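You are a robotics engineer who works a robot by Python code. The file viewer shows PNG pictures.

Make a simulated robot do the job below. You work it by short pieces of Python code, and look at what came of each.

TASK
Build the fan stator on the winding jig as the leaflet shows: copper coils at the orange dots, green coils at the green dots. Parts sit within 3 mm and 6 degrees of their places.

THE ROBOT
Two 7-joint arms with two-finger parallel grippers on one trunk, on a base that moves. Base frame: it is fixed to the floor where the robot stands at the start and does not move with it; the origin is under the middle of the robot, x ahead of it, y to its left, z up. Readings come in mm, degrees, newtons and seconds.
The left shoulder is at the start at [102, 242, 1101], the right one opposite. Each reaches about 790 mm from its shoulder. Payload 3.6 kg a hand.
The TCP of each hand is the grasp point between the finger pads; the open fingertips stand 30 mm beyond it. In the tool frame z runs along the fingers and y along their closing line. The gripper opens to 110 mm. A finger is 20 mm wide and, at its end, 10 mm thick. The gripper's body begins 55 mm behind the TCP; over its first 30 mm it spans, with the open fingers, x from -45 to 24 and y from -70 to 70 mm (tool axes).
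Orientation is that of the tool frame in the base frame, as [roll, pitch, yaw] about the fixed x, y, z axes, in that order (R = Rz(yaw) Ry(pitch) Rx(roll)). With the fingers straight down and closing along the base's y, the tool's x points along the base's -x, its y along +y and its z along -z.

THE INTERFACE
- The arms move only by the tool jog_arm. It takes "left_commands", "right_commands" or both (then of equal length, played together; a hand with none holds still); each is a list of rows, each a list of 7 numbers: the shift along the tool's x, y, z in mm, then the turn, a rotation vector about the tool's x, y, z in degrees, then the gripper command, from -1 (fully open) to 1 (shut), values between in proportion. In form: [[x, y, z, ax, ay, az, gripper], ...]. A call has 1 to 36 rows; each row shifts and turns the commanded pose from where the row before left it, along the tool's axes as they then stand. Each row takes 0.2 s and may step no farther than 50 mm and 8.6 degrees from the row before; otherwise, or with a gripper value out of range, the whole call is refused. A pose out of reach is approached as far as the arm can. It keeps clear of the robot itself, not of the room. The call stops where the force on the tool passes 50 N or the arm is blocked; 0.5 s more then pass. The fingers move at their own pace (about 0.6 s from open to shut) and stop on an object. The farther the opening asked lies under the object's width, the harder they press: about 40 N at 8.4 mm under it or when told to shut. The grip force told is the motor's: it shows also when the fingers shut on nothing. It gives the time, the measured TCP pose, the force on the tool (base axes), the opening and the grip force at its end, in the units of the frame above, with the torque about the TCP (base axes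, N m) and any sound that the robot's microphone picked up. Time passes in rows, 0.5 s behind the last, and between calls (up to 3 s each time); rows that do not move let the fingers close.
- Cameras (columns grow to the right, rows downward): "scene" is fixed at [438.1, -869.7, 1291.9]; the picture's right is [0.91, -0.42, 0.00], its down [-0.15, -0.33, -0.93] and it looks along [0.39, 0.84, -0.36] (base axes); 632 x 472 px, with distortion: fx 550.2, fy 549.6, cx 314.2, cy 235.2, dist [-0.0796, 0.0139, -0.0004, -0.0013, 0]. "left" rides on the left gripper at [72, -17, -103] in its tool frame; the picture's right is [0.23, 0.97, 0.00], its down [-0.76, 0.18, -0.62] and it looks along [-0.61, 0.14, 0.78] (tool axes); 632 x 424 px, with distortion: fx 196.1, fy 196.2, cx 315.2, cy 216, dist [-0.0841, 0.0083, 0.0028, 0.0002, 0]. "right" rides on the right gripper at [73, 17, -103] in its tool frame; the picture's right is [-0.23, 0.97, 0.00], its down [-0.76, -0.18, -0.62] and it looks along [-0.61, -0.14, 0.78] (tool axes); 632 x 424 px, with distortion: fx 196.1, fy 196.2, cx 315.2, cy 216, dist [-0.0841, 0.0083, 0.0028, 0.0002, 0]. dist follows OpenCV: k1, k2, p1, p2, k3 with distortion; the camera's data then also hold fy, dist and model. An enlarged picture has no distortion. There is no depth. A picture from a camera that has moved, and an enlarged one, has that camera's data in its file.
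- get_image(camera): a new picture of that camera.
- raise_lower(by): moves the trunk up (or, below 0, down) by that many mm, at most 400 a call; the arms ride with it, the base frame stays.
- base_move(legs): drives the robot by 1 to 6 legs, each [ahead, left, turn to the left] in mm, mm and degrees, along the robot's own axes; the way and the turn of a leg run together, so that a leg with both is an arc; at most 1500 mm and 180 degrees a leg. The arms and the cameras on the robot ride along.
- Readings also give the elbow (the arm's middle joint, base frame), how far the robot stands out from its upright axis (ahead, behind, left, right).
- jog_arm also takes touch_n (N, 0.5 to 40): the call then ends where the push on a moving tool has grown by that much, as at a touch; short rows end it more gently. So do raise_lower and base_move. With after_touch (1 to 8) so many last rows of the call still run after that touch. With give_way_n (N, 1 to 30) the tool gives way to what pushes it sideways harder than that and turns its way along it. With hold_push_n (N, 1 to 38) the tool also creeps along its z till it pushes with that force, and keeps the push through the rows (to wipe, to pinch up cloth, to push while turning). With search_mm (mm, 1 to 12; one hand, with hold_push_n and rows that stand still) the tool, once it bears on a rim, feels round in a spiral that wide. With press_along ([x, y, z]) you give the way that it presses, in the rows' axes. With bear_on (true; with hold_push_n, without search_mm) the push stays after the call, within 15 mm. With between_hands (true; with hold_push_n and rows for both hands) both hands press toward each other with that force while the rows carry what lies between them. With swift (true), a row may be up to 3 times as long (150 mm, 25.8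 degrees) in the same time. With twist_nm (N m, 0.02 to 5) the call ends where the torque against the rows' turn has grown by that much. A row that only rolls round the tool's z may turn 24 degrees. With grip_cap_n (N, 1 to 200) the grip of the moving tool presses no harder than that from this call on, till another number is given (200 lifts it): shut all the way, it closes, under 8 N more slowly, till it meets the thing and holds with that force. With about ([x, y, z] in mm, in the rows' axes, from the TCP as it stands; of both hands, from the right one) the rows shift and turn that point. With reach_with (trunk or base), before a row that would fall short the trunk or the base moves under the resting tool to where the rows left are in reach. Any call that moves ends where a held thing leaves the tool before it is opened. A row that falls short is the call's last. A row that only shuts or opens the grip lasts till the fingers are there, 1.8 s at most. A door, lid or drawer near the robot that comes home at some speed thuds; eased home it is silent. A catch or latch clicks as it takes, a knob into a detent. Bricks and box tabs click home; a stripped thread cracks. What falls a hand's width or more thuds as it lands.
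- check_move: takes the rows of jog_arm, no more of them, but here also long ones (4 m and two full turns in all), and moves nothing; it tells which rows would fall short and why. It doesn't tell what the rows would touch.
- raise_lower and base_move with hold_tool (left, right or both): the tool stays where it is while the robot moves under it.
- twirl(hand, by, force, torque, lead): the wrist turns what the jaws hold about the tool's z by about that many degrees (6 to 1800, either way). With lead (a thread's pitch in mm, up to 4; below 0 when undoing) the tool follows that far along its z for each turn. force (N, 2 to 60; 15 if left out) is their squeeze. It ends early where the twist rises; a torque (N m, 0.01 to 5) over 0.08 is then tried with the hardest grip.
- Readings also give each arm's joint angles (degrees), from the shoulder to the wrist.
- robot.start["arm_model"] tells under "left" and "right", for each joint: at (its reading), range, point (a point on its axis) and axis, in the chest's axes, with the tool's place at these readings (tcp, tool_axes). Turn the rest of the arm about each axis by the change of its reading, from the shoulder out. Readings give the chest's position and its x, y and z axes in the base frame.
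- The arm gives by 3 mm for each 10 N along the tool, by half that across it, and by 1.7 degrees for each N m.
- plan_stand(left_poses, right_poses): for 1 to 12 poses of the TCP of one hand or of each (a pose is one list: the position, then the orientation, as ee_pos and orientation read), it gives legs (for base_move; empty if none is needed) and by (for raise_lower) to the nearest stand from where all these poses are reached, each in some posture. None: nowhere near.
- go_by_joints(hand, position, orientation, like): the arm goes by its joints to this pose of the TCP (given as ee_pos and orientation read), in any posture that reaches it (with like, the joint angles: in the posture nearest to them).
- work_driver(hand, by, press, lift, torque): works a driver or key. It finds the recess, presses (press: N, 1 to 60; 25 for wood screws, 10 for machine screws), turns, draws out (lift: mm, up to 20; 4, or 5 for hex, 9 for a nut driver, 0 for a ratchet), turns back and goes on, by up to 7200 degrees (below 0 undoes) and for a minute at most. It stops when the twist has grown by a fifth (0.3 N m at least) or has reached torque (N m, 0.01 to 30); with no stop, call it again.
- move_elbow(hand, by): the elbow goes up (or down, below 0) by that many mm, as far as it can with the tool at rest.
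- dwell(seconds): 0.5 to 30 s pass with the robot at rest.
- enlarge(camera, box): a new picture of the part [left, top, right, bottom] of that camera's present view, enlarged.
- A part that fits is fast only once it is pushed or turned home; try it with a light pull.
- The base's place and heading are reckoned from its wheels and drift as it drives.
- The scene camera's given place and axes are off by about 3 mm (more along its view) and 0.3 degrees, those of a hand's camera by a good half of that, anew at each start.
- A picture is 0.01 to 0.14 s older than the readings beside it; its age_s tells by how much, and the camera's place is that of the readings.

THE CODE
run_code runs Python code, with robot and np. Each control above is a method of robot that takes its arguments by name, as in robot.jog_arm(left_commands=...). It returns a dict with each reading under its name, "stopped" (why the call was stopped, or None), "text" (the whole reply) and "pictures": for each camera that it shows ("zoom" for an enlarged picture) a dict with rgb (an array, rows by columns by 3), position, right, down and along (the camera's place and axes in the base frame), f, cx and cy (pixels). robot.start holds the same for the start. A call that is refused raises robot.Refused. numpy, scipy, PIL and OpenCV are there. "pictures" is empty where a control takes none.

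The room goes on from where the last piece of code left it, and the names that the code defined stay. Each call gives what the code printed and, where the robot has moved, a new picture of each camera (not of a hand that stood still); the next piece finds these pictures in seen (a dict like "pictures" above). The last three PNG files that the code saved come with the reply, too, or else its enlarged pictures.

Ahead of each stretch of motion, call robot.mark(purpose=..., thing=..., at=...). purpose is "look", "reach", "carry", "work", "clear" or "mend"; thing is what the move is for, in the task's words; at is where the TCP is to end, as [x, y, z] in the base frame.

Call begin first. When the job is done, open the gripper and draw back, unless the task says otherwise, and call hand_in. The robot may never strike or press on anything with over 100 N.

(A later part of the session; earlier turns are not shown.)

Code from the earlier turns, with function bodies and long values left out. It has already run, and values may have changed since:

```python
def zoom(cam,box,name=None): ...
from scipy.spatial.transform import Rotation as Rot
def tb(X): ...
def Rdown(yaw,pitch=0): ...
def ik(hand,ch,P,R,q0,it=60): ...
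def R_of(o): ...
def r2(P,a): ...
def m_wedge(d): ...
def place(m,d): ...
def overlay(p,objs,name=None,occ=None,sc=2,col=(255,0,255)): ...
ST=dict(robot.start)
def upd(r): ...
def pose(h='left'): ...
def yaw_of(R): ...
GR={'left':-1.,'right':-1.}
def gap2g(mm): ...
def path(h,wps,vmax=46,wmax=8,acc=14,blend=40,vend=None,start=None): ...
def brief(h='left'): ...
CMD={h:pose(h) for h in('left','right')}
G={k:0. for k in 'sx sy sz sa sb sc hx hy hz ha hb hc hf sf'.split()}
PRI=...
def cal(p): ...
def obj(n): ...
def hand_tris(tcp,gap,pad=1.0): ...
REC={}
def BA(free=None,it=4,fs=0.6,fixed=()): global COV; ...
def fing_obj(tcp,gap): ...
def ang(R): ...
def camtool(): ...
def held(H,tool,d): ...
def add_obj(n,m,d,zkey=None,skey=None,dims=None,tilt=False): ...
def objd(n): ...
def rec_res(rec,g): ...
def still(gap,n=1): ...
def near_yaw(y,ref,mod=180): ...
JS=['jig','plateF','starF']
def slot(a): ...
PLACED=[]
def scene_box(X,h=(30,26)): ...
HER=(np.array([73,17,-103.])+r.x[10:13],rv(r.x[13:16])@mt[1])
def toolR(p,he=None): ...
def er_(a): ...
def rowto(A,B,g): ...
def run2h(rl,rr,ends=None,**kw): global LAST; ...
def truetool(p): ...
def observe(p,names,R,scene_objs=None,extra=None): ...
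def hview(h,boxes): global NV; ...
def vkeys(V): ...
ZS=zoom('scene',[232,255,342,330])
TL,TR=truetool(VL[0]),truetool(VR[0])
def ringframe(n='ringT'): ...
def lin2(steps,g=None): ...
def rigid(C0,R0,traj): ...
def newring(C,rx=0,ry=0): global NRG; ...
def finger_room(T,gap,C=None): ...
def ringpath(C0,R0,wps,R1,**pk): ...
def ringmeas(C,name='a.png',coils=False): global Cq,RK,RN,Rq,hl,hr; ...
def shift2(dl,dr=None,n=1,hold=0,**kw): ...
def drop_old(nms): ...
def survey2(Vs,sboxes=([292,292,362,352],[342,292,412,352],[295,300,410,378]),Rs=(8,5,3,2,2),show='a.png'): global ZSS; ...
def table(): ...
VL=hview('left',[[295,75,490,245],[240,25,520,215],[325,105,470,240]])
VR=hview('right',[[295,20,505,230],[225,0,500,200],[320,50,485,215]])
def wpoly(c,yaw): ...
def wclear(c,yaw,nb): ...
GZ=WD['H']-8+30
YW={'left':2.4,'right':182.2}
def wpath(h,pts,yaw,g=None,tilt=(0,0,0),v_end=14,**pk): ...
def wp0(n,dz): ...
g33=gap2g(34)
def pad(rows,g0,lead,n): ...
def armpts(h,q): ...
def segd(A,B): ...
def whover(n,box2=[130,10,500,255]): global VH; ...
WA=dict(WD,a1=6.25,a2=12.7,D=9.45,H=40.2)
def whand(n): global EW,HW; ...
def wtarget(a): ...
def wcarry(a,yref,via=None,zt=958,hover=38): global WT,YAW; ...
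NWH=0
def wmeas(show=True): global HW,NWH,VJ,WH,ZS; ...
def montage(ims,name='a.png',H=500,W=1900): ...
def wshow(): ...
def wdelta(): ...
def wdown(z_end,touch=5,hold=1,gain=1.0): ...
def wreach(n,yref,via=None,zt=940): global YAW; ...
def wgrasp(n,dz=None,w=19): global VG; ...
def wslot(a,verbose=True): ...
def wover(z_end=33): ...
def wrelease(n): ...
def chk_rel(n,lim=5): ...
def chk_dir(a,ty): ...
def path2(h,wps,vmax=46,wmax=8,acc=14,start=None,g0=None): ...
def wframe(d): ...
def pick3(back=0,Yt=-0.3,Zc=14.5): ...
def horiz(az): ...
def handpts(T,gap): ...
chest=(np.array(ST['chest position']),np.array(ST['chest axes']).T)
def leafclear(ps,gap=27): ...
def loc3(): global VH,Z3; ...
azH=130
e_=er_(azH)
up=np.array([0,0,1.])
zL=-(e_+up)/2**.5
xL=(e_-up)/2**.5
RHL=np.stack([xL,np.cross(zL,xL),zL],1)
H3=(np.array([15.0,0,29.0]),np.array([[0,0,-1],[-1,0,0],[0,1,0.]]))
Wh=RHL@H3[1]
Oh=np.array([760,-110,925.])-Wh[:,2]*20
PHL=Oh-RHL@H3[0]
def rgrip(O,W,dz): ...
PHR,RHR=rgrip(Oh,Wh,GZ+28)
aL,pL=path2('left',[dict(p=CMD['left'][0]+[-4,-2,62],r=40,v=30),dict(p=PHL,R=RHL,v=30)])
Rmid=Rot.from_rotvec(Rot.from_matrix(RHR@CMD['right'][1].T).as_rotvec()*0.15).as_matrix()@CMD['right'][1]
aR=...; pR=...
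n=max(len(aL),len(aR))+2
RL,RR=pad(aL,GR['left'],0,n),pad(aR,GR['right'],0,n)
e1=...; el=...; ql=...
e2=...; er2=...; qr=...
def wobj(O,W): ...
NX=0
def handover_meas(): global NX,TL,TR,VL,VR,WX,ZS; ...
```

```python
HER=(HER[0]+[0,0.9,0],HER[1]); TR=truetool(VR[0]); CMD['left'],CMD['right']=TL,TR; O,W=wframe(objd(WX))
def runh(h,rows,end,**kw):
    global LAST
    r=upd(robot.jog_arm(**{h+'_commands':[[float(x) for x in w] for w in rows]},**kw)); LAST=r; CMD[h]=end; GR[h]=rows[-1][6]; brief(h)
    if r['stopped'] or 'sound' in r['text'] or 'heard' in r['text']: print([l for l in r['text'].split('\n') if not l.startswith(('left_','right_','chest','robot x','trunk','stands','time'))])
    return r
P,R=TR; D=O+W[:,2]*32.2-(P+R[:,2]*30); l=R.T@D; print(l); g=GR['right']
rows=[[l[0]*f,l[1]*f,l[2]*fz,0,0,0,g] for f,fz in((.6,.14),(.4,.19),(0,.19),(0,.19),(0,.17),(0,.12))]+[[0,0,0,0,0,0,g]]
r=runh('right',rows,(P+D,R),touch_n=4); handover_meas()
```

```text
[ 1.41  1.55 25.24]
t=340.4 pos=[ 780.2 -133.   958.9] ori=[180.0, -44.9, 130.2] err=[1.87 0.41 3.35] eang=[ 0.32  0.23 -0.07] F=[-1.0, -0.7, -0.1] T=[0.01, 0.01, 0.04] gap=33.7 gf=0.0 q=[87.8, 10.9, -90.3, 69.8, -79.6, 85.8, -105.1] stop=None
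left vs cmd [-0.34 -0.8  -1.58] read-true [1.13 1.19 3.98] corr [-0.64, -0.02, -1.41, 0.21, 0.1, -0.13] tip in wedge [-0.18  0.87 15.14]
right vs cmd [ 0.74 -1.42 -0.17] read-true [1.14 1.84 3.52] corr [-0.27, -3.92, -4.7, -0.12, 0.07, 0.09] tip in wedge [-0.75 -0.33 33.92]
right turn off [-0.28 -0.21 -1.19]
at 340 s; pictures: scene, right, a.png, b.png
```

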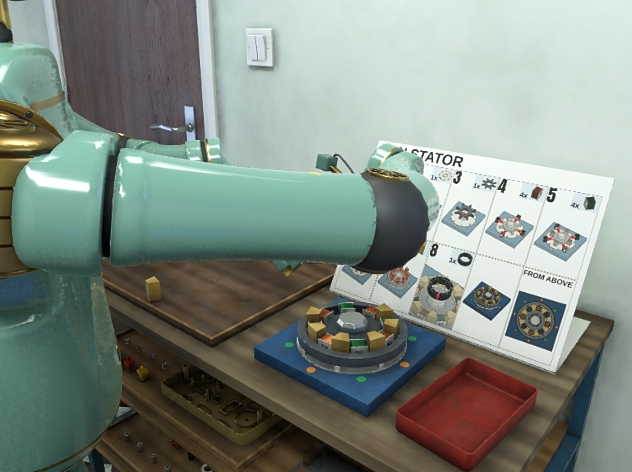

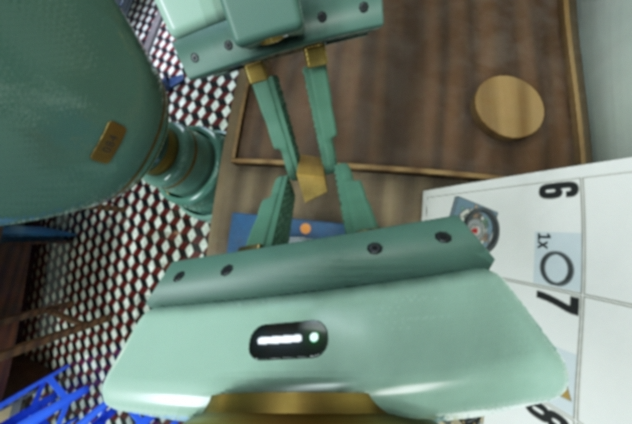

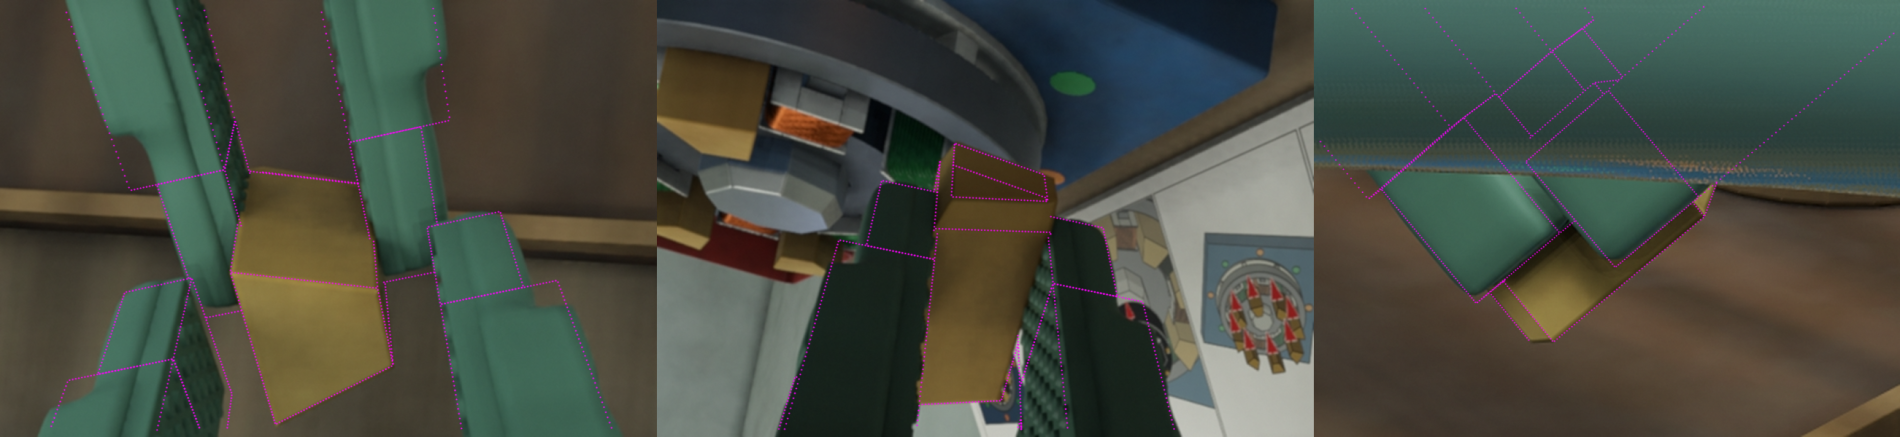

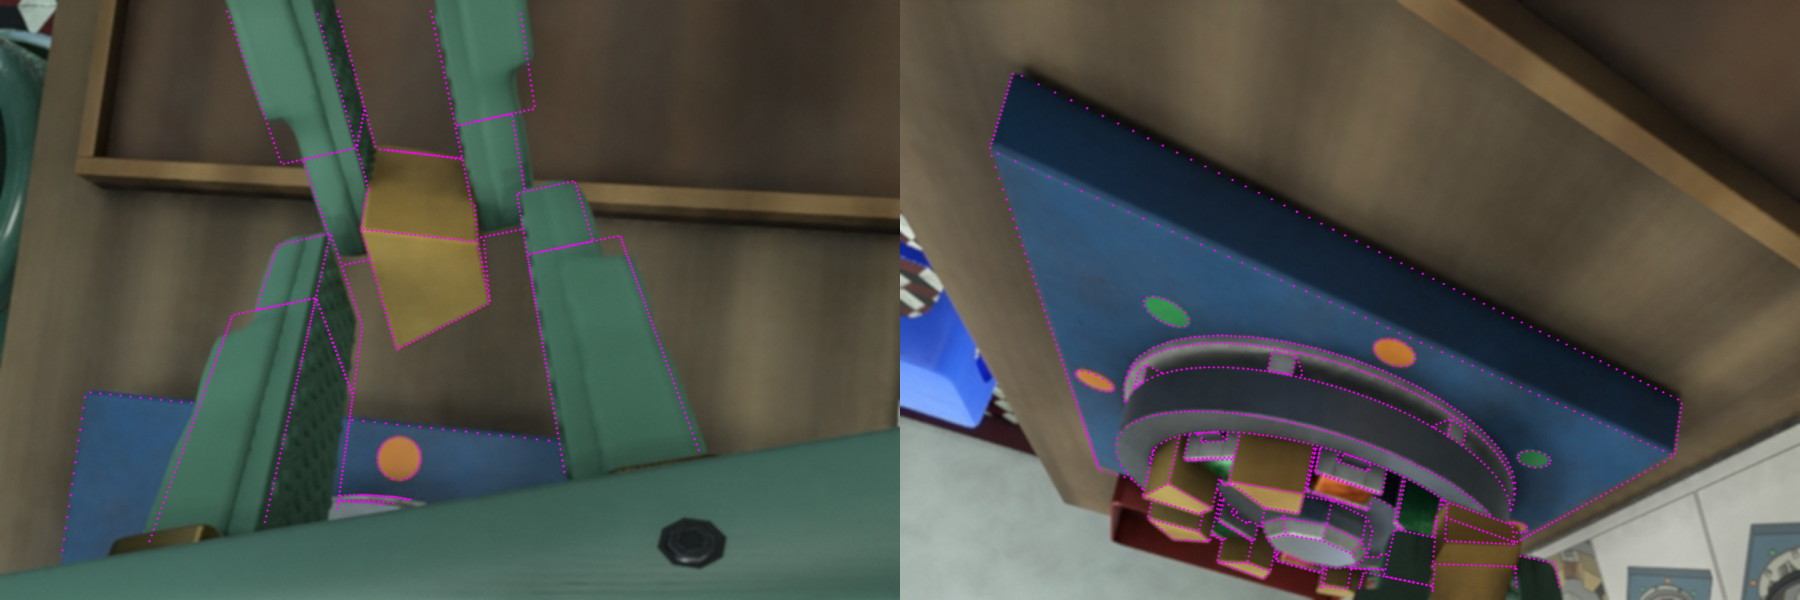

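```python
CMD['left'],CMD['right']=TL,TR; P,R=TR; l=np.array([0,-0.5,1.8])
r=runh('right',[[*l,0,0,0,gap2g(26)]]+still(17)+still(7,3),(P+R@l,R)); print(ST['left_wrist_force'],ST['left_wrist_torque'],ST['left_finger_gap']); handover_meas()
```

```text
t=341.6 pos=[ 779.6 -132.5  957.8] ori=[-179.8, -44.9, 130.1] err=[1.74 1.69 3.69] eang=[-0.06  0.09  0.02] F=[1.1, -2.5, 2.1] T=[-0.06, 0.05, -0.04] gap=18.1 gf=35.0 q=[87.7, 10.9, -90.3, 70.0, -79.7, 85.6, -104.7] stop=None
[-1.7, 2.5, -1.8] [0.11, 0.03, 0.1] 17.9
left vs cmd [-0.05  0.66  0.03] read-true [1.08 0.93 3.65] corr [-0.93, 1.48, -0.79, 0.18, 0.12, -0.2] tip in wedge [-0.4   1.05 14.98]
right vs cmd [ 0.4  -0.38  0.48] read-true [1.34 2.07 3.22] corr [-1.19, -4.5, -3.67, -0.02, -0.04, 0.07] tip in wedge [-0.2  -0.12 33.12]
right turn off [-0.22 -1.42 -0.92]
at 342 s; pictures: scene, right, a.png, b.png
```

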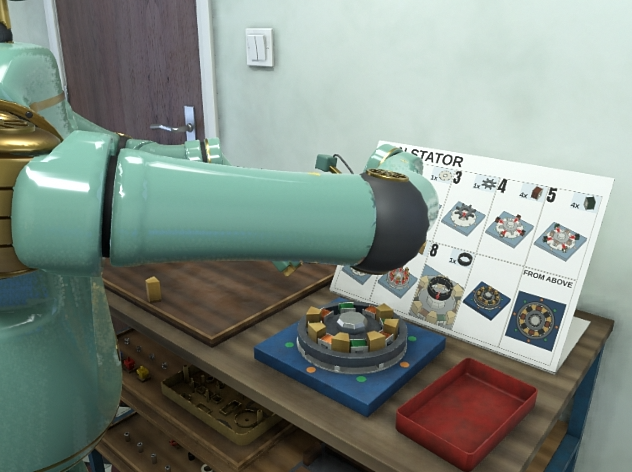

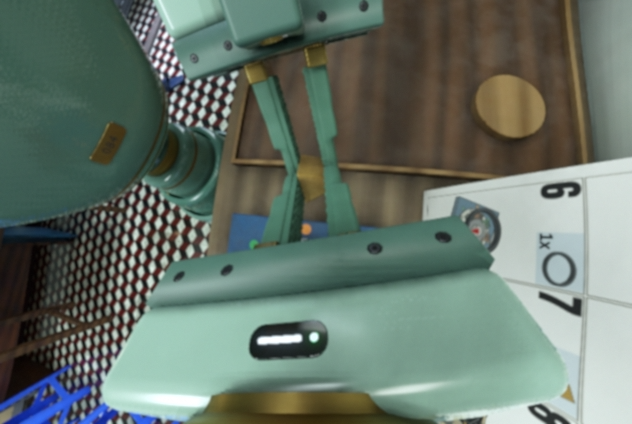

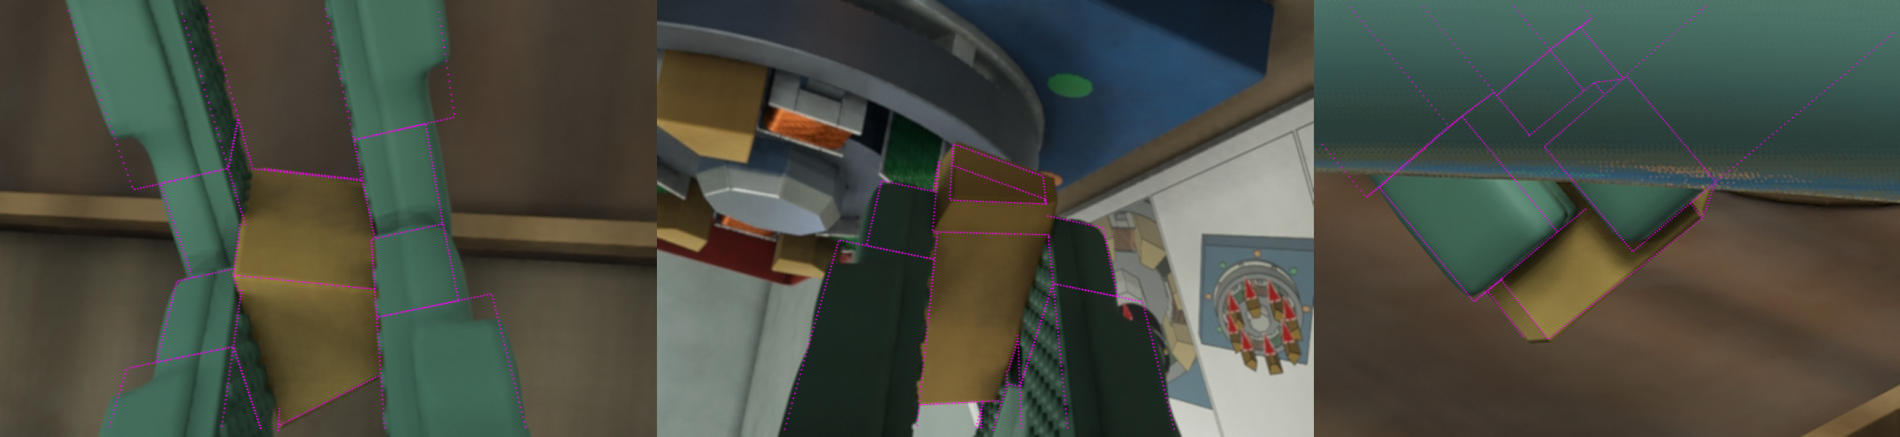

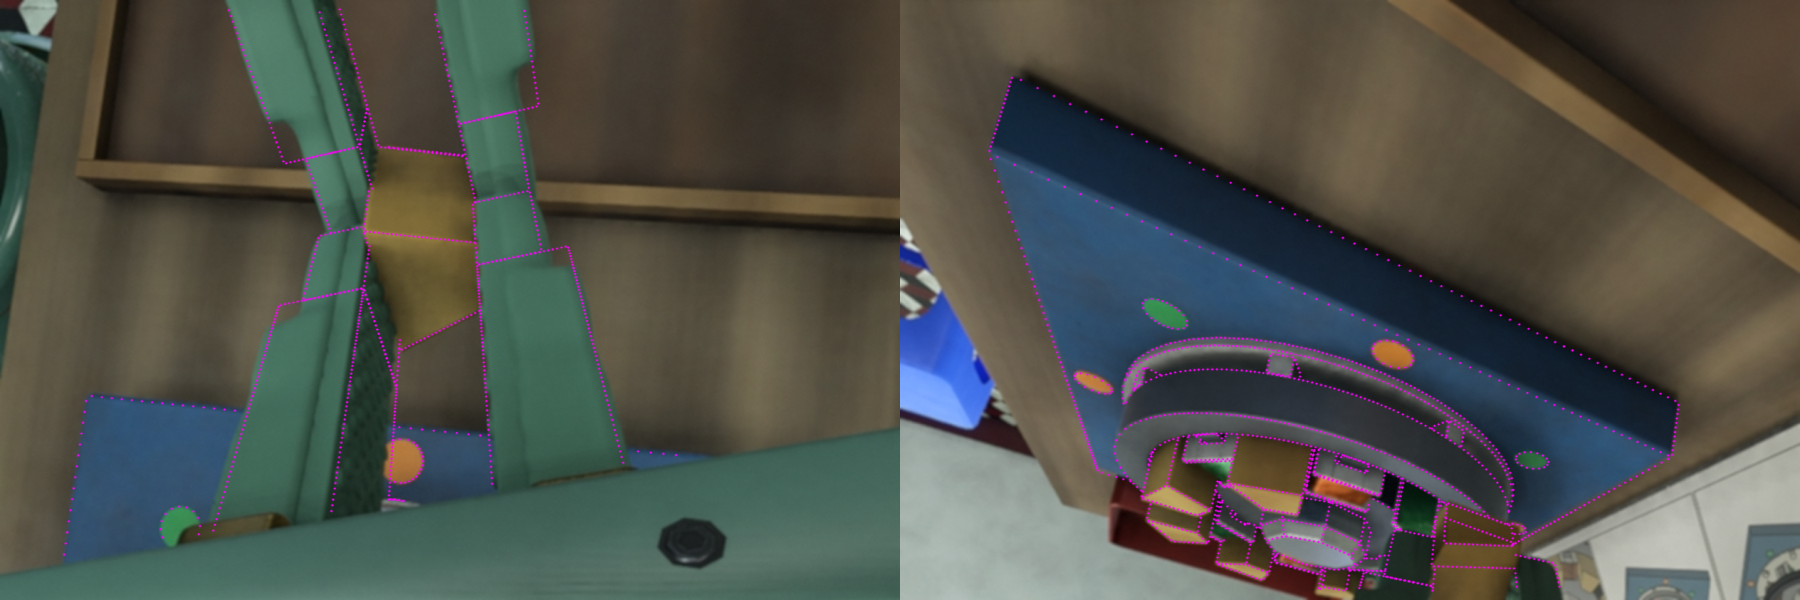

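```python
CMD['left'],CMD['right']=TL,TR; O,W=wframe(objd(WX)); HW=(TR[1].T@(O-TR[0]),TR[1].T@W); print(HW[0],np.degrees(Rot.from_matrix(Rdown(0)@HW[1]).as_euler('xyz')))
WT=wslot(93); c,y=WT; ty=y-90; Rt=Rdown(ty); off=Rt@HW[0]; end=c+[0,0,39]-off
aR,pR=path2('right',[dict(p=end+[0,0,24],R=Rt,r=14),dict(p=end,v=10)])
P,R=CMD['left']; aL,pL=path2('left',[dict(p=P-R[:,2]*40,r=20,v=20),dict(p=[650,70,925],R=Rdown(100))],g0=g33)
aL=still(34,2)+aL; lag=7; n=max(len(aL),len(aR)+lag)+2; RL,RR=pad(aL,GR['left'],0,n),pad(aR,GR['right'],lag,n); print(len(aL),len(aR),n)
t=robot.check_move(left_commands=RL,right_commands=RR)['text']; print(t)
dm=[]
for i in range(2,n):
    A=pL[min(i-2,len(pL)-1)]; B=pR[min(i-lag,len(pR)-1)] if i>=lag else CMD['right']; XA=handpts(A,34)[8:]; XB=handpts(B,18)[8:]*1; dm.append(round(np.linalg.norm(XA[:,None]-XB[None],axis=2).min()))
print(dm,'leaf',leafclear(pR),'wedge low',[round((p[0]+p[1]@HW[0])[2]) for p in pR],'body low',min(handpts(p,18)[8:,2].min() for p in pR+pL))
assert 'fall short' not in t
```

```text
[ 0.7  -0.32 63.11] [-1.42 -0.23 89.09]
slot 92 r,t,dyaw [57.81  0.32  1.17] clear [1.08 1.01 1.05]
14 21 30
every row is in reach
[83, 88, 100, 113, 124, 136, 147, 154, 160, 161, 161, 161, 161, 162, 166, 166, 164, 163, 164, 168, 170, 165, 163, 163, 164, 165, 165, 165] leaf 97.67388683070249 wedge low [910, 910, 910, 909, 909, 908, 907, 907, 906, 905, 905, 905, 904, 904, 904, 905, 905, 906, 900, 889, 882] body low 934.4908226593805
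at 342 s; pictures: scene
```

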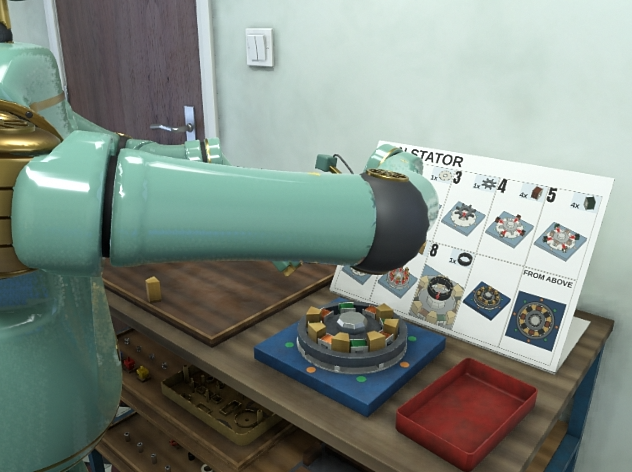

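```python
robot.mark(purpose='carry',thing='wedge',at=[float(x) for x in c-off])
r=run2h(RL,RR,{'left':pL[-1],'right':pR[-1]}); YW['left']=YAW=100; YW['right']=ty
def wmeas(show=False,h='left'):
    global VJ,WH,NWH,ZS,HW
    VJ=hview(h,[[265,110,375,215],[100,0,560,262],[215,55,425,240]]); gap=ST[h+'_finger_gap']
    for R_ in (12,7,4):
        ex=place(m_wedge,held(HW,truetool(VJ[0]),WA))[1]
        for p in (VJ[1:2] if R_>8 else VJ[1:]): observe(p,JS+PLACED,R_,extra=ex)
        BA(free=vkeys(VJ),fs=max(.6,R_/4),it=2)
    T=truetool(VJ[0]); e=held(HW,T,WA); NWH+=1; WH='wh%d'%NWH; add_obj(WH,m_wedge,e,dims=dict(WA),tilt=True)
    for k,s in(('x',2),('y',2),('z',.7),('yaw',1),('rx',.7),('ry',.7)): PRI[WH+'.'+k]=(e[k],s)
    ZS=zoom('scene',scene_box([e['x'],e['y'],e['z']+12],(30,26))); ZS['gap']=gap
    for R_ in (8,5,3,2,2):
        ZS['tcp']=truetool(VJ[0])
        for p in VJ: observe(p,JS+PLACED+[WH],R_ if p is VJ[0] else min(R_,3))
        observe(ZS,[WH],R_,scene_objs=JS+PLACED)
        BA(free=vkeys(VJ)|{WH+'.'+k for k in('x','y','z','yaw','rx','ry')},fs=max(.6,R_/4),it=2)
    T=truetool(VJ[0]); e=objd(WH); X=np.array([e['x'],e['y'],e['z']]); c,y=WT; D=X-c; l=r2(D[None,:2],-y)[0]; n=r2(R_of([e['rx'],e['ry'],e['yaw']])[None,:2,2],-y)[0]
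    print('  tool',T[0],ang(T[1]),'vs cmd',T[0]-CMD[h][0]); CMD[h]=T
    HW=(T[1].T@(X-T[0]),T[1].T@R_of([e['rx'],e['ry'],e['yaw']]))
    print('  wedge-target xyz',D,'r,t',l,'dyaw %.2f'%near_yaw(e['yaw']-y,0,360),'lean r,t',np.degrees(n),'| in hand',HW[0],'res',[round(float(np.median(np.abs(rec_res(r,G)))),2) for r in REC.values() if r[1]==WH])
    ob=[obj(k) for k in JS+PLACED+[WH]]; oc=hand_tris(T,gap,0); montage([overlay(cal(p),ob,occ=oc,sc=2) for p in (VJ[0],ZS)],H=680)
    return D
wmeas(h='right')
```

```text
t=348.0 pos=[651.6  70.7 927.7] ori=[179.6, 0.4, 99.9] err=[1.6 0.7 2.7] eang=[-0.32 -0.46 -0.1 ] F=[-0.1, 0.3, -0.4] T=[0.02, 0.0, 0.0] gap=34.1 gf=0.0 q=[69.8, 69.1, -74.3, 137.4, 109.6, -108.4, 21.4] stop=None
t=348.0 pos=[ 796.7 -184.9  949.4] ori=[-179.7, -0.1, 3.2] err=[1.75 3.55 4.33] eang=[ 0.3  -0.08  0.16] F=[-0.5, 0.1, 0.2] T=[-0.02, 0.02, 0.0] gap=18.1 gf=34.8 q=[104.0, 7.6, -105.8, 85.7, -109.8, 89.6, 47.2] stop=None
  tool [ 793.48 -185.67  945.12] [ 0.17 -0.04  3.13] vs cmd [-1.47  2.78  0.05]
  wedge-target xyz [-1.74  2.34 39.21] r,t [2.43 1.61] dyaw -1.70 lean r,t [0.93 1.27] | in hand [ 0.35  0.3  62.96] res [0.55, 0.44, 0.46, 0.51]
at 348 s; pictures: scene, right, left, a.png
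```

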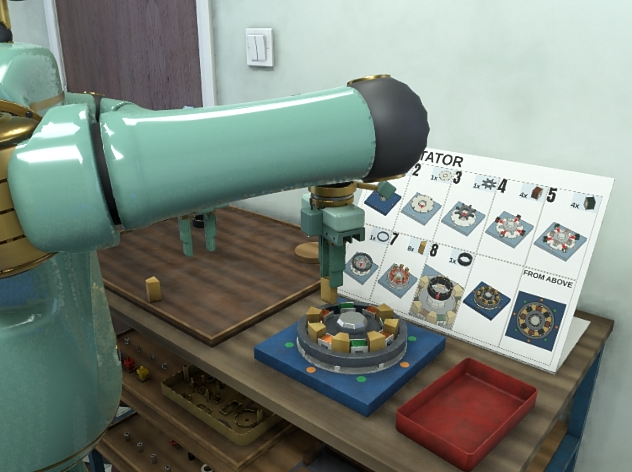

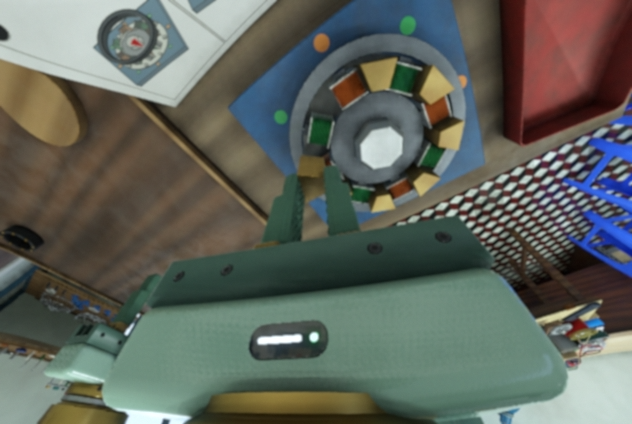

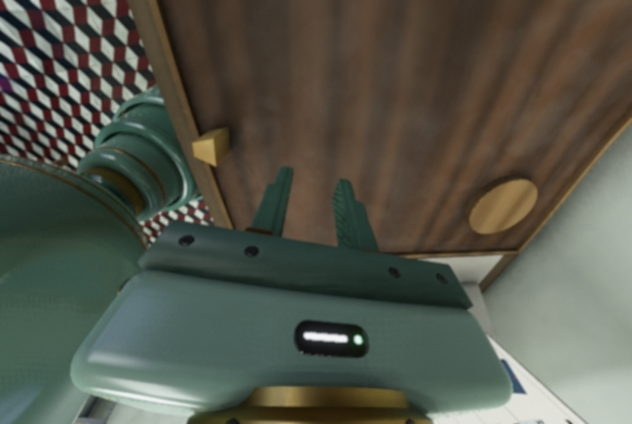

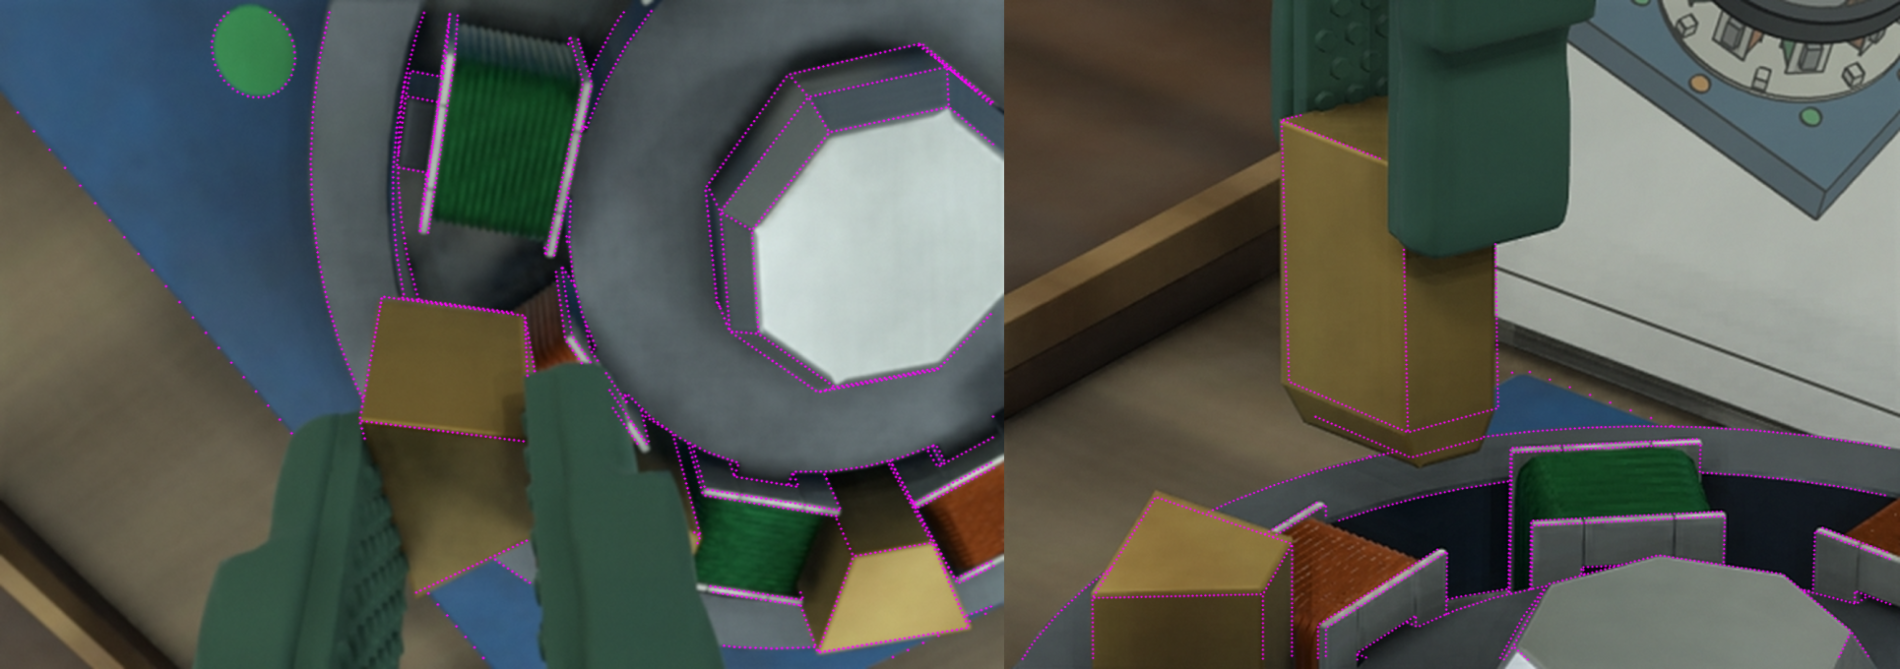

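```python
def wover(z_end=33,h='left'):
    D=wdelta(); D[2]+=z_end; P,R=CMD[h]; g=GR[h]
    rows=[[*(R.T@[D[0]*f,D[1]*f,D[2]*fz]),0,0,0,g] for f,fz in((.4,.25),(.4,.35),(.2,.4))]+[[0,0,0,0,0,0,g]]
    runh(h,rows,(P+D,R)); return wmeas(h=h)
def wdown(z_end,touch=5,hold=1,gain=1.0,h='left'):
    D=wdelta(); D[:2]*=gain; z0=-D[2]; P,R=CMD[h]; rows=[]; g=GR[h]; z=z0
    if z0>33:
        for f,dz in((.6,1.5),(.4,2.0)): rows.append([*(R.T@[D[0]*f,D[1]*f,-dz]),0,0,0,g]); z-=dz
    else: rows.append([*(R.T@[D[0],D[1],-1.5]),0,0,0,g]); z-=1.5
    while z>z_end+1e-6:
        s=min(z-z_end,2.5 if z>22 else 4.5 if z>8 else 2.5 if z>3 else 1.2); rows.append([*(R.T@[0,0,-s]),0,0,0,g]); z-=s
    rows+=[[0,0,0,0,0,0,g]]*hold
    return runh(h,rows,(P+[D[0],D[1],z_end-z0],R),touch_n=touch)
D=wover(34,h='right')
if np.hypot(*D[:2])<2.0: r=wdown(-0.6,hold=2,h='right'); wmeas(h='right')
```

```text
t=348.9 pos=[ 799.4 -188.4  942.3] ori=[-179.7, -0.1, 3.2] err=[ 3.9  -0.21  2.39] eang=[ 0.14 -0.04  0.07] F=[-0.4, -0.5, -0.1] T=[0.01, 0.02, 0.02] gap=18.1 gf=34.8 q=[103.5, 8.1, -106.1, 85.7, -110.0, 89.1, 47.0] stop=None
  tool [ 795.31 -189.4   940.35] [0.2  0.02 3.1 ] vs cmd [-0.18 -1.21  0.43]
  wedge-target xyz [-0.23 -1.36 33.99] r,t [-1.35  0.31] dyaw -1.01 lean r,t [0.84 1.07] | in hand [ 0.09  0.29 63.4 ] res [0.39, 0.36, 0.45, 0.4]
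t=352.3 pos=[ 798.2 -187.1  910.6] ori=[-179.6, -0.3, 3.3] err=[2.42 1.1  4.84] eang=[ 0.22 -0.3   0.2 ] F=[0.5, 2.4, 3.9] T=[0.05, 0.0, -0.01] gap=18.1 gf=34.6 q=[99.7, 7.2, -107.6, 83.8, -111.9, 86.0, 47.9] stop=None
  tool [ 796.25 -188.63  906.81] [0.52 0.09 3.12] vs cmd [ 0.47 -0.43  1.05]
  wedge-target xyz [ 1.85 -0.9   1.09] r,t [-1.  -1.8] dyaw 1.39 lean r,t [0.84 2.  ] | in hand [ 1.28  1.01 62.76] res [0.83, 0.39, 0.26, 0.62]
at 352 s; pictures: scene, right, a.png
```

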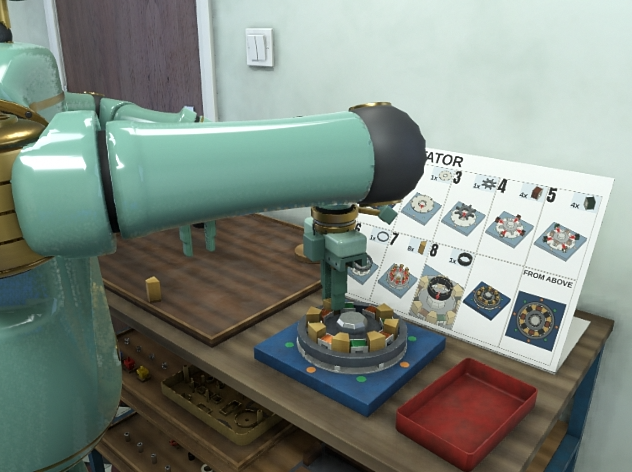

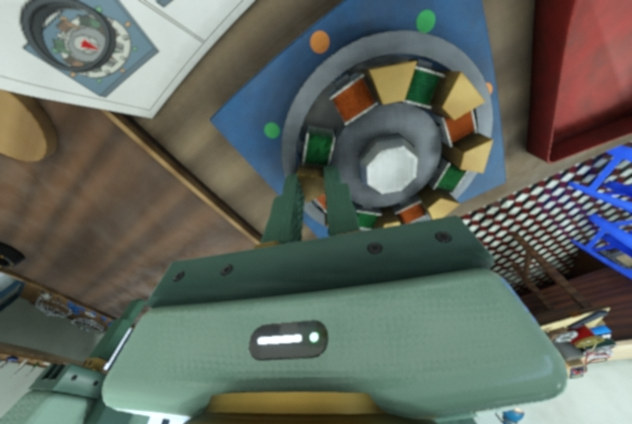

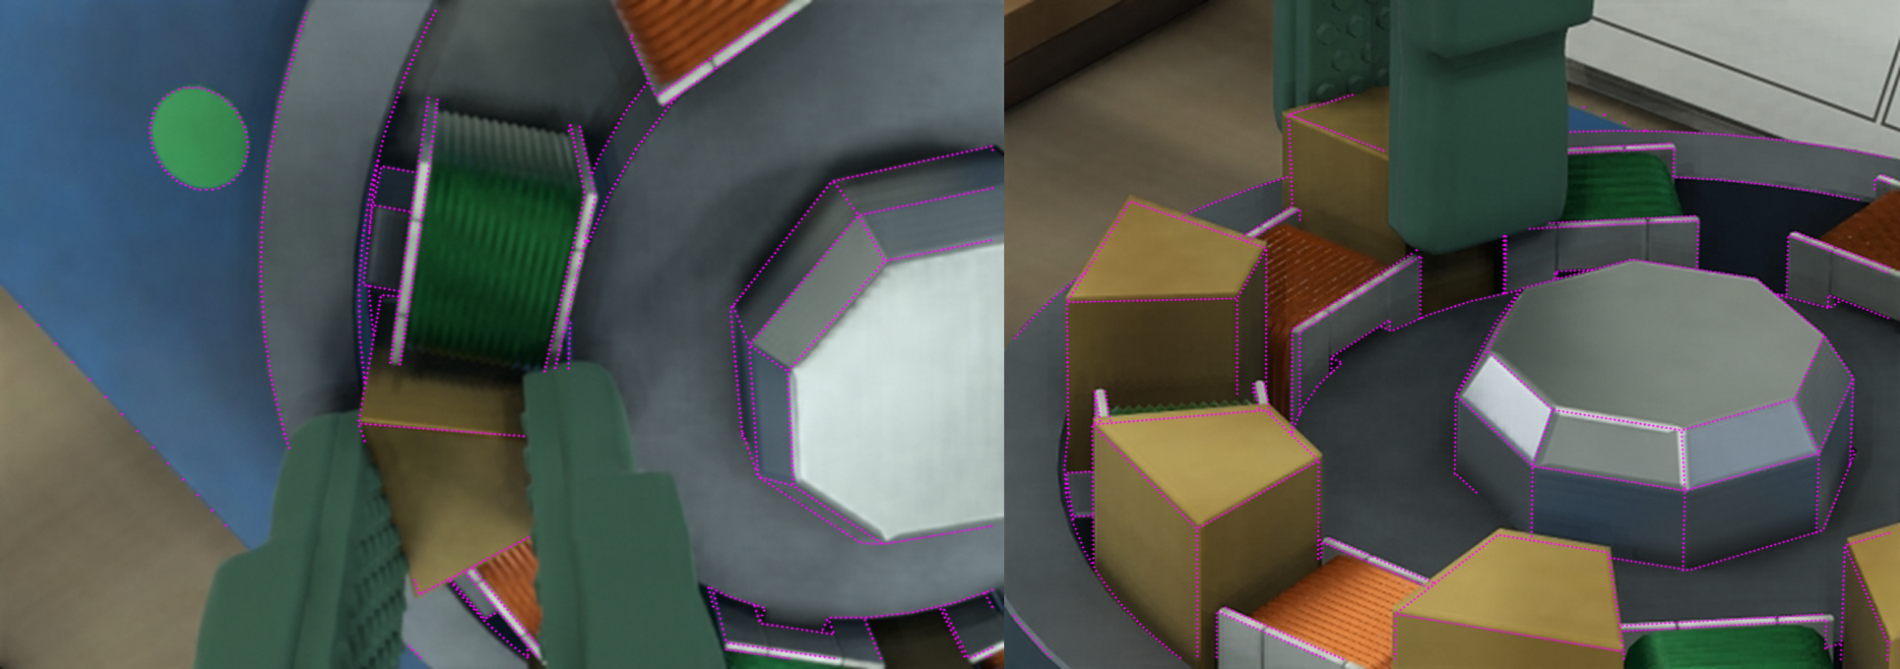

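```python
def wrelease(n,h='left'):
    P,R=CMD[h]; robot.mark(purpose='clear',thing='wedge',at=[float(x) for x in P+[0,0,26]]); g=gap2g(27)
    rows=still(27,2)+[[*(R.T@[0,0,s]),0,0,0,g] for s in (3,6,9,8)]
    runh(h,rows,(P+[0,0,26],R))
    e=objd(WH); c,y=WT; X=np.array([e['x'],e['y'],e['z']])+R_of([e['rx'],e['ry'],e['yaw']])[:,2]*30; k=n+'P'
    add_obj(k,m_wedge,dict(WA,x=X[0],y=X[1],z=c[2],yaw=e['yaw'],rx=0,ry=0),dims=dict(WA),tilt=True); PLACED.append(k)
    PRI[k+'.z']=(c[2],1.5); PRI[k+'.rx']=(0,0.5); PRI[k+'.ry']=(0,0.5)
wrelease('w3','right')
VR=hview('right',[[270,15,500,235],[200,0,520,220]]); survey2([VR])
robot.mark(purpose='reach',thing='wedge',at=[float(x) for x in wp0('w1',GZ)])
r=upd(robot.raise_lower(by=80,hold_tool='left')); print(r['stopped']); brief('left'); brief('right'); print(ST['chest position'],ST['chest axes'],ST['right_elbow'],ST['left_elbow'])
```

```text
t=354.2 pos=[ 798.1 -186.2  933.1] ori=[-179.9, -0.1, 3.3] err=[1.85 2.43 0.29] eang=[-0.41 -0.18  0.18] F=[0.4, 0.1, 0.2] T=[-0.01, -0.02, 0.01] gap=26.7 gf=0.1 q=[102.3, 7.5, -106.6, 84.9, -110.5, 88.3, 47.2] stop=None
star [0.46 0.17 0.92] ring [ 0.18 -1.2   7.9   0.08 -0.02]
k24 @24 r=54.34 t=0.70 dyaw=0.14 z=0.00 
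k294 @294 r=55.21 t=1.58 dyaw=1.04 z=0.00 
k204 @204 r=55.79 t=0.52 dyaw=1.16 z=0.00 
k114 @114 r=53.45 t=1.00 dyaw=0.90 z=0.00 
k159 @159 r=54.62 t=2.31 dyaw=0.76 z=0.00 
k339 @339 r=54.47 t=0.10 dyaw=0.94 z=0.00 
k249 @249 r=55.35 t=1.27 dyaw=-0.15 z=0.00 
k69 @69 r=54.67 t=-0.17 dyaw=0.46 z=0.00 
w2P @181 r=57.02 t=-0.31 dyaw=0.98 z=0.34 tilt -0.9 0.5
w6P @316 r=58.06 t=1.35 dyaw=-0.16 z=0.81 tilt 0.8 0.3
w7P @271 r=59.24 t=0.69 dyaw=-0.43 z=1.47 tilt 0.6 1.4
w8P @226 r=57.05 t=0.29 dyaw=0.25 z=0.82 tilt -0.6 1.7
w5P @1 r=56.13 t=0.43 dyaw=0.93 z=0.99 tilt 0.7 -0.1
w4P @136 r=58.20 t=1.95 dyaw=1.09 z=1.53 tilt -0.3 -0.2
w3P @91 r=58.46 t=-2.71 dyaw=2.24 z=0.24 tilt -3.2 0.3
None
t=356.1 pos=[651.2  70.8 927.5] ori=[179.7, 0.4, 99.8] err=[1.2 0.8 2.5] eang=[-0.34 -0.36 -0.2 ] F=[0.2, 0.4, 0.9] T=[0.04, 0.01, 0.02] gap=34.1 gf=0.1 q=[57.4, 64.1, -78.1, 127.0, 93.5, -97.9, 12.5] stop=None
t=356.1 pos=[ 798.1 -185.1 1013.6] ori=[180.0, 0.1, 3.2] err=[ 0.59  2.16 80.52] eang=[-0.08  0.41  0.45] F=[0.3, -0.8, -0.4] T=[-0.02, -0.02, -0.03] gap=26.7 gf=0.2 q=[100.0, 5.6, -108.5, 78.8, -106.7, 87.3, 42.7] stop=None
[348.0, -197.5, 1265.3] [[0.9962, 0.005, -0.0868], [-0.005, 1.0, -0.0002], [0.0868, 0.0006, 0.9962]] [682.8, -443.4, 1278.7] [497.1, 313.6, 1168.5]
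at 356 s; pictures: scene, right, a.png
```

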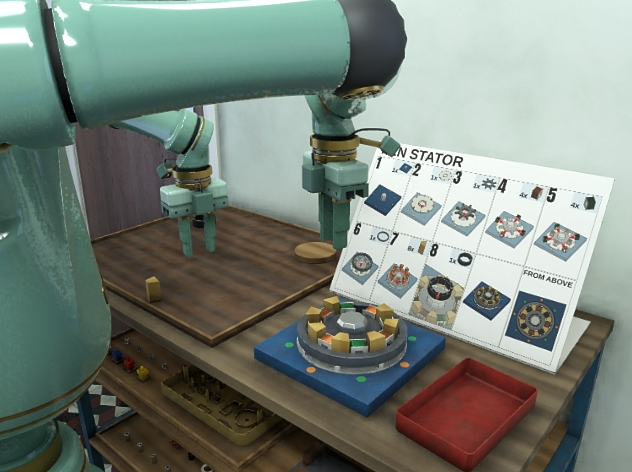

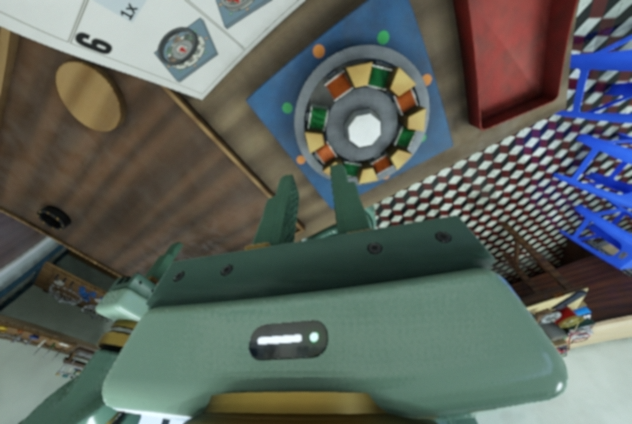

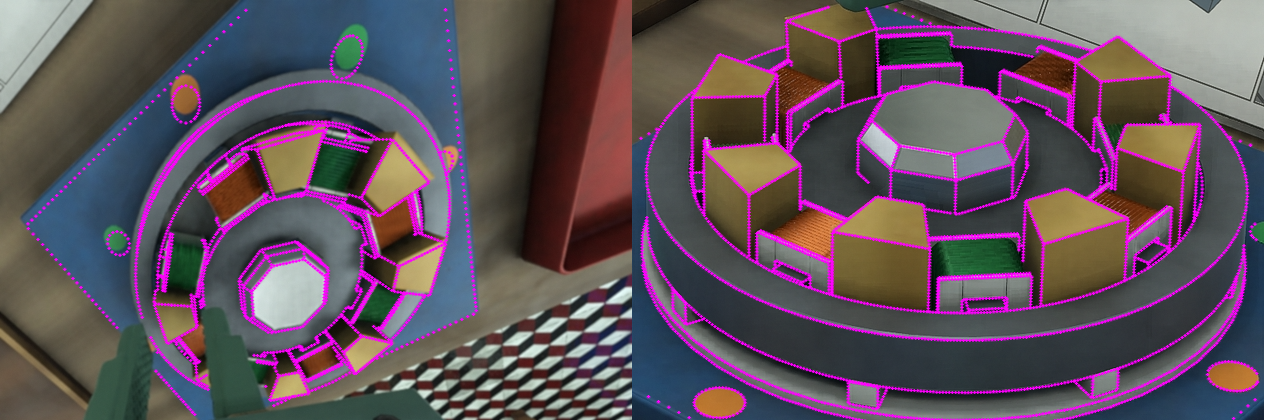

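```python
def dropview(V):
    for k in list(REC):
        if any(REC[k][0] is p for p in V): REC.pop(k)
dropview(VR); dropview(ZSS)
def survey2(Vs,sboxes=([292,292,362,352],[342,292,412,352],[295,295,410,378]),Rs=(5,4,3,2,2),show='a.png',tilt=False):
    global ZSS
    mov=PLACED+[JS[2],'ringP']; drop_old(mov); dropview(ZSS)
    ZSS=[zoom('scene',b) for b in sboxes]
    for k in mov: PRI[k+'.x']=(G[k+'.x'],2); PRI[k+'.y']=(G[k+'.y'],2); PRI[k+'.yaw']=(G[k+'.yaw'],2)
    ws=[k for k in PLACED if k[0] in 'wc']
    if not tilt:
        for k in ws: G[k+'.rx']=G[k+'.ry']=0.
    vk=set().union(*[vkeys(V) for V in Vs]); fr={k+s for k in mov for s in('.x','.y','.yaw')}-{'ringP.yaw'}|{'ringP.z','ringP.rx','ringP.ry'}|{k+s for k in ws for s in(('.z','.rx','.ry') if tilt else ('.z',))}
    def hts():
        T={V[0]['cam']:truetool(V[0]) for V in Vs}
        for h in('left','right'): T.setdefault(h,CMD[h])
        return {h:hand_tris(T[h],ST[h+'_finger_gap']) for h in T}
    for R_ in (14,9,5):
        ht=hts()
        for V in Vs: observe(V[1],JS+PLACED,R_,extra=ht['left' if V[0]['cam']=='right' else 'right'])
        BA(free=vk,fs=R_/4,it=2)
    for R_ in Rs:
        ht=hts()
        for V in Vs:
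            for p in V: observe(p,JS+PLACED,R_,extra=ht['left' if p['cam']=='right' else 'right'])
        for p in ZSS: observe(p,JS+PLACED,R_+1,extra=np.r_[ht['left'],ht['right']])
        BA(free=vk|fr,fs=max(.6,R_/4),it=2)
    for V in Vs: CMD[V[0]['cam']]=truetool(V[0])
    table(); ob=[obj(k) for k in JS+PLACED]; oc=np.r_[ht['left'],ht['right']]
    if show: montage([overlay(cal(p),ob,occ=oc,sc=2) for p in [V[0] for V in Vs]+[ZSS[2]]],show,H=760)
G['ringP.z']=slot(24)[0][2]+7.0; G['ringP.x']=G['jig.x']+0.8; G['ringP.y']=G['jig.y']-0.2
c,y=WT; G['w3P.x'],G['w3P.y'],G['w3P.yaw']=c[0]+0.5,c[1]-0.5,y
for k in PLACED:
    if k[0]=='w': G[k+'.z']=c[2]+0.4
VR=hview('right',[[288,38,442,198],[235,0,470,210]]); survey2([VR])
```

```text
star [0.46 0.19 0.85] ring [ 1.16  0.14  6.87  0.11 -0.12]
k24 @24 r=54.37 t=0.75 dyaw=0.29 z=0.00 
k294 @294 r=55.21 t=1.59 dyaw=1.06 z=0.00 
k204 @204 r=55.80 t=0.53 dyaw=1.19 z=0.00 
k114 @114 r=53.56 t=0.88 dyaw=1.01 z=0.00 
k159 @159 r=54.67 t=1.03 dyaw=0.28 z=0.00 
k339 @339 r=54.50 t=0.21 dyaw=0.98 z=0.00 
k249 @249 r=55.33 t=1.27 dyaw=-0.14 z=0.00 
k69 @69 r=54.62 t=-0.16 dyaw=0.41 z=0.00 
w2P @181 r=57.44 t=0.59 dyaw=1.15 z=0.55 tilt 0.0 0.0
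w6P @316 r=58.11 t=1.17 dyaw=-0.32 z=0.57 tilt 0.0 0.0
w7P @271 r=58.80 t=1.20 dyaw=-0.62 z=0.30 tilt 0.0 0.0
w8P @226 r=57.63 t=0.52 dyaw=0.27 z=0.69 tilt 0.0 0.0
w5P @1 r=56.33 t=0.39 dyaw=0.43 z=0.75 tilt 0.0 0.0
w4P @136 r=58.59 t=0.42 dyaw=0.70 z=0.50 tilt 0.0 0.0
w3P @91 r=57.91 t=0.08 dyaw=0.70 z=0.73 tilt 0.0 0.0
at 356 s; pictures: a.png
```

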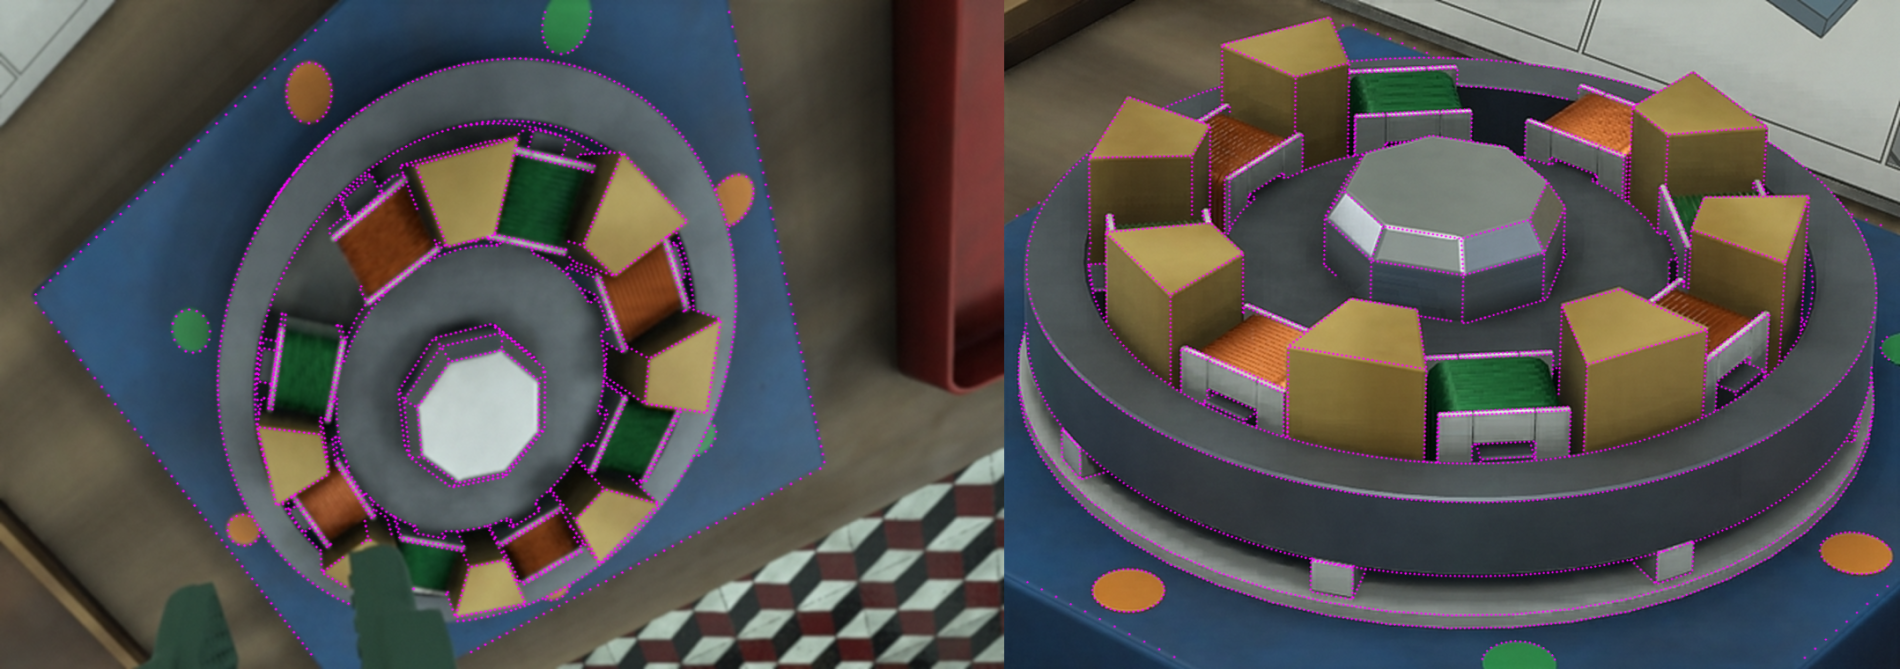

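```python
CMD['left']=camtool(); print(CMD['left'][0],ang(CMD['left'][1]))
y1=near_yaw(objd('w1')['yaw']+90,100,180)
aL,pL=path('left',[dict(p=wp0('w1',GZ+30)+[18,4,0],yaw=y1,r=20,v=30),dict(p=wp0('w1',GZ+20),v=14)])
aR,pR=path('right',[dict(p=[640,-520,1005],r=140),dict(p=[550,-545,780],g=-1.0)])
n=max(len(aL),len(aR))+2; RL,RR=pad(aL,GR['left'],n-2-len(aL),n),pad(aR,GR['right'],0,n)
c48,y48=wslot(48); seq=[pL[-1],(wp0('w1',GZ),Rdown(y1)),(wp0('w1',GZ+22)+[8,0,0],Rdown(y1)),(np.array([650,-10,958.]),Rdown(112)),(c48+[0,0,118],Rdown(138)),(c48+[0,0,GZ],Rdown(138))]
exl=[rowto(a,b,g33) for a,b in zip(seq,seq[1:])]
t=robot.check_move(left_commands=RL+exl,right_commands=RR+[[0,0,0,0,0,0,-1]]*len(exl))['text']; print(n,t); assert 'fall short' not in t
for T in pR[5::2]: X=handpts(T,110); uv=tb(X[:,:2]); m=uv[:,0]>455; print(np.round(T[0]),round(X[m,2].min()) if m.any() else None,end=' | ')
r=run2h(RL,RR,{'left':pL[-1],'right':pR[-1]}); YW['left']=YAW=y1; whover('w1'); chk_rel('w1',6)
```

```text
[650.29  70.   924.47] [ -0.5   -0.62 100.02]
slot 47 r,t,dyaw [58.73  0.35  0.66] clear [0.6  0.63 1.18]
19 every row is in reach
[ 713. -365. 1008.] 978 | [ 675. -442. 1001.] 971 | [ 632. -506.  963.] 1043 | [ 594. -533.  891.] None | [ 567. -540.  822.] None | [ 552. -544.  786.] None | t=360.0 pos=[556.5  51.7 908.6] ori=[-179.7, 0.0, 101.1] err=[2.11 1.71 1.79] eang=[-0.06  0.29 -0.15] F=[0.8, -0.1, 1.1] T=[-0.02, -0.02, -0.02] gap=34.1 gf=0.0 q=[48.6, 67.1, -84.1, 141.8, 80.1, -98.2, 27.5] stop=None
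t=360.0 pos=[ 551.8 -543.4  782. ] ori=[-179.9, 0.2, 3.3] err=[1.8 1.6 2. ] eang=[0.08 0.14 0.11] F=[0.5, 0.6, 0.2] T=[0.0, -0.02, 0.01] gap=108.2 gf=0.0 q=[65.5, 69.6, -123.8, 117.5, -153.8, 54.1, 54.8] stop=None
  tool [554.27  49.62 904.53] [ -0.06   0.09 101.06] vs cmd [-0.12 -0.36 -2.28] read-true [2.23 2.08 4.07] w1 [554.39  49.98 824.57  11.38] rel [ 0.38  0.33 79.96]
at 360 s; pictures: scene, right, left, a.png, b.png
```

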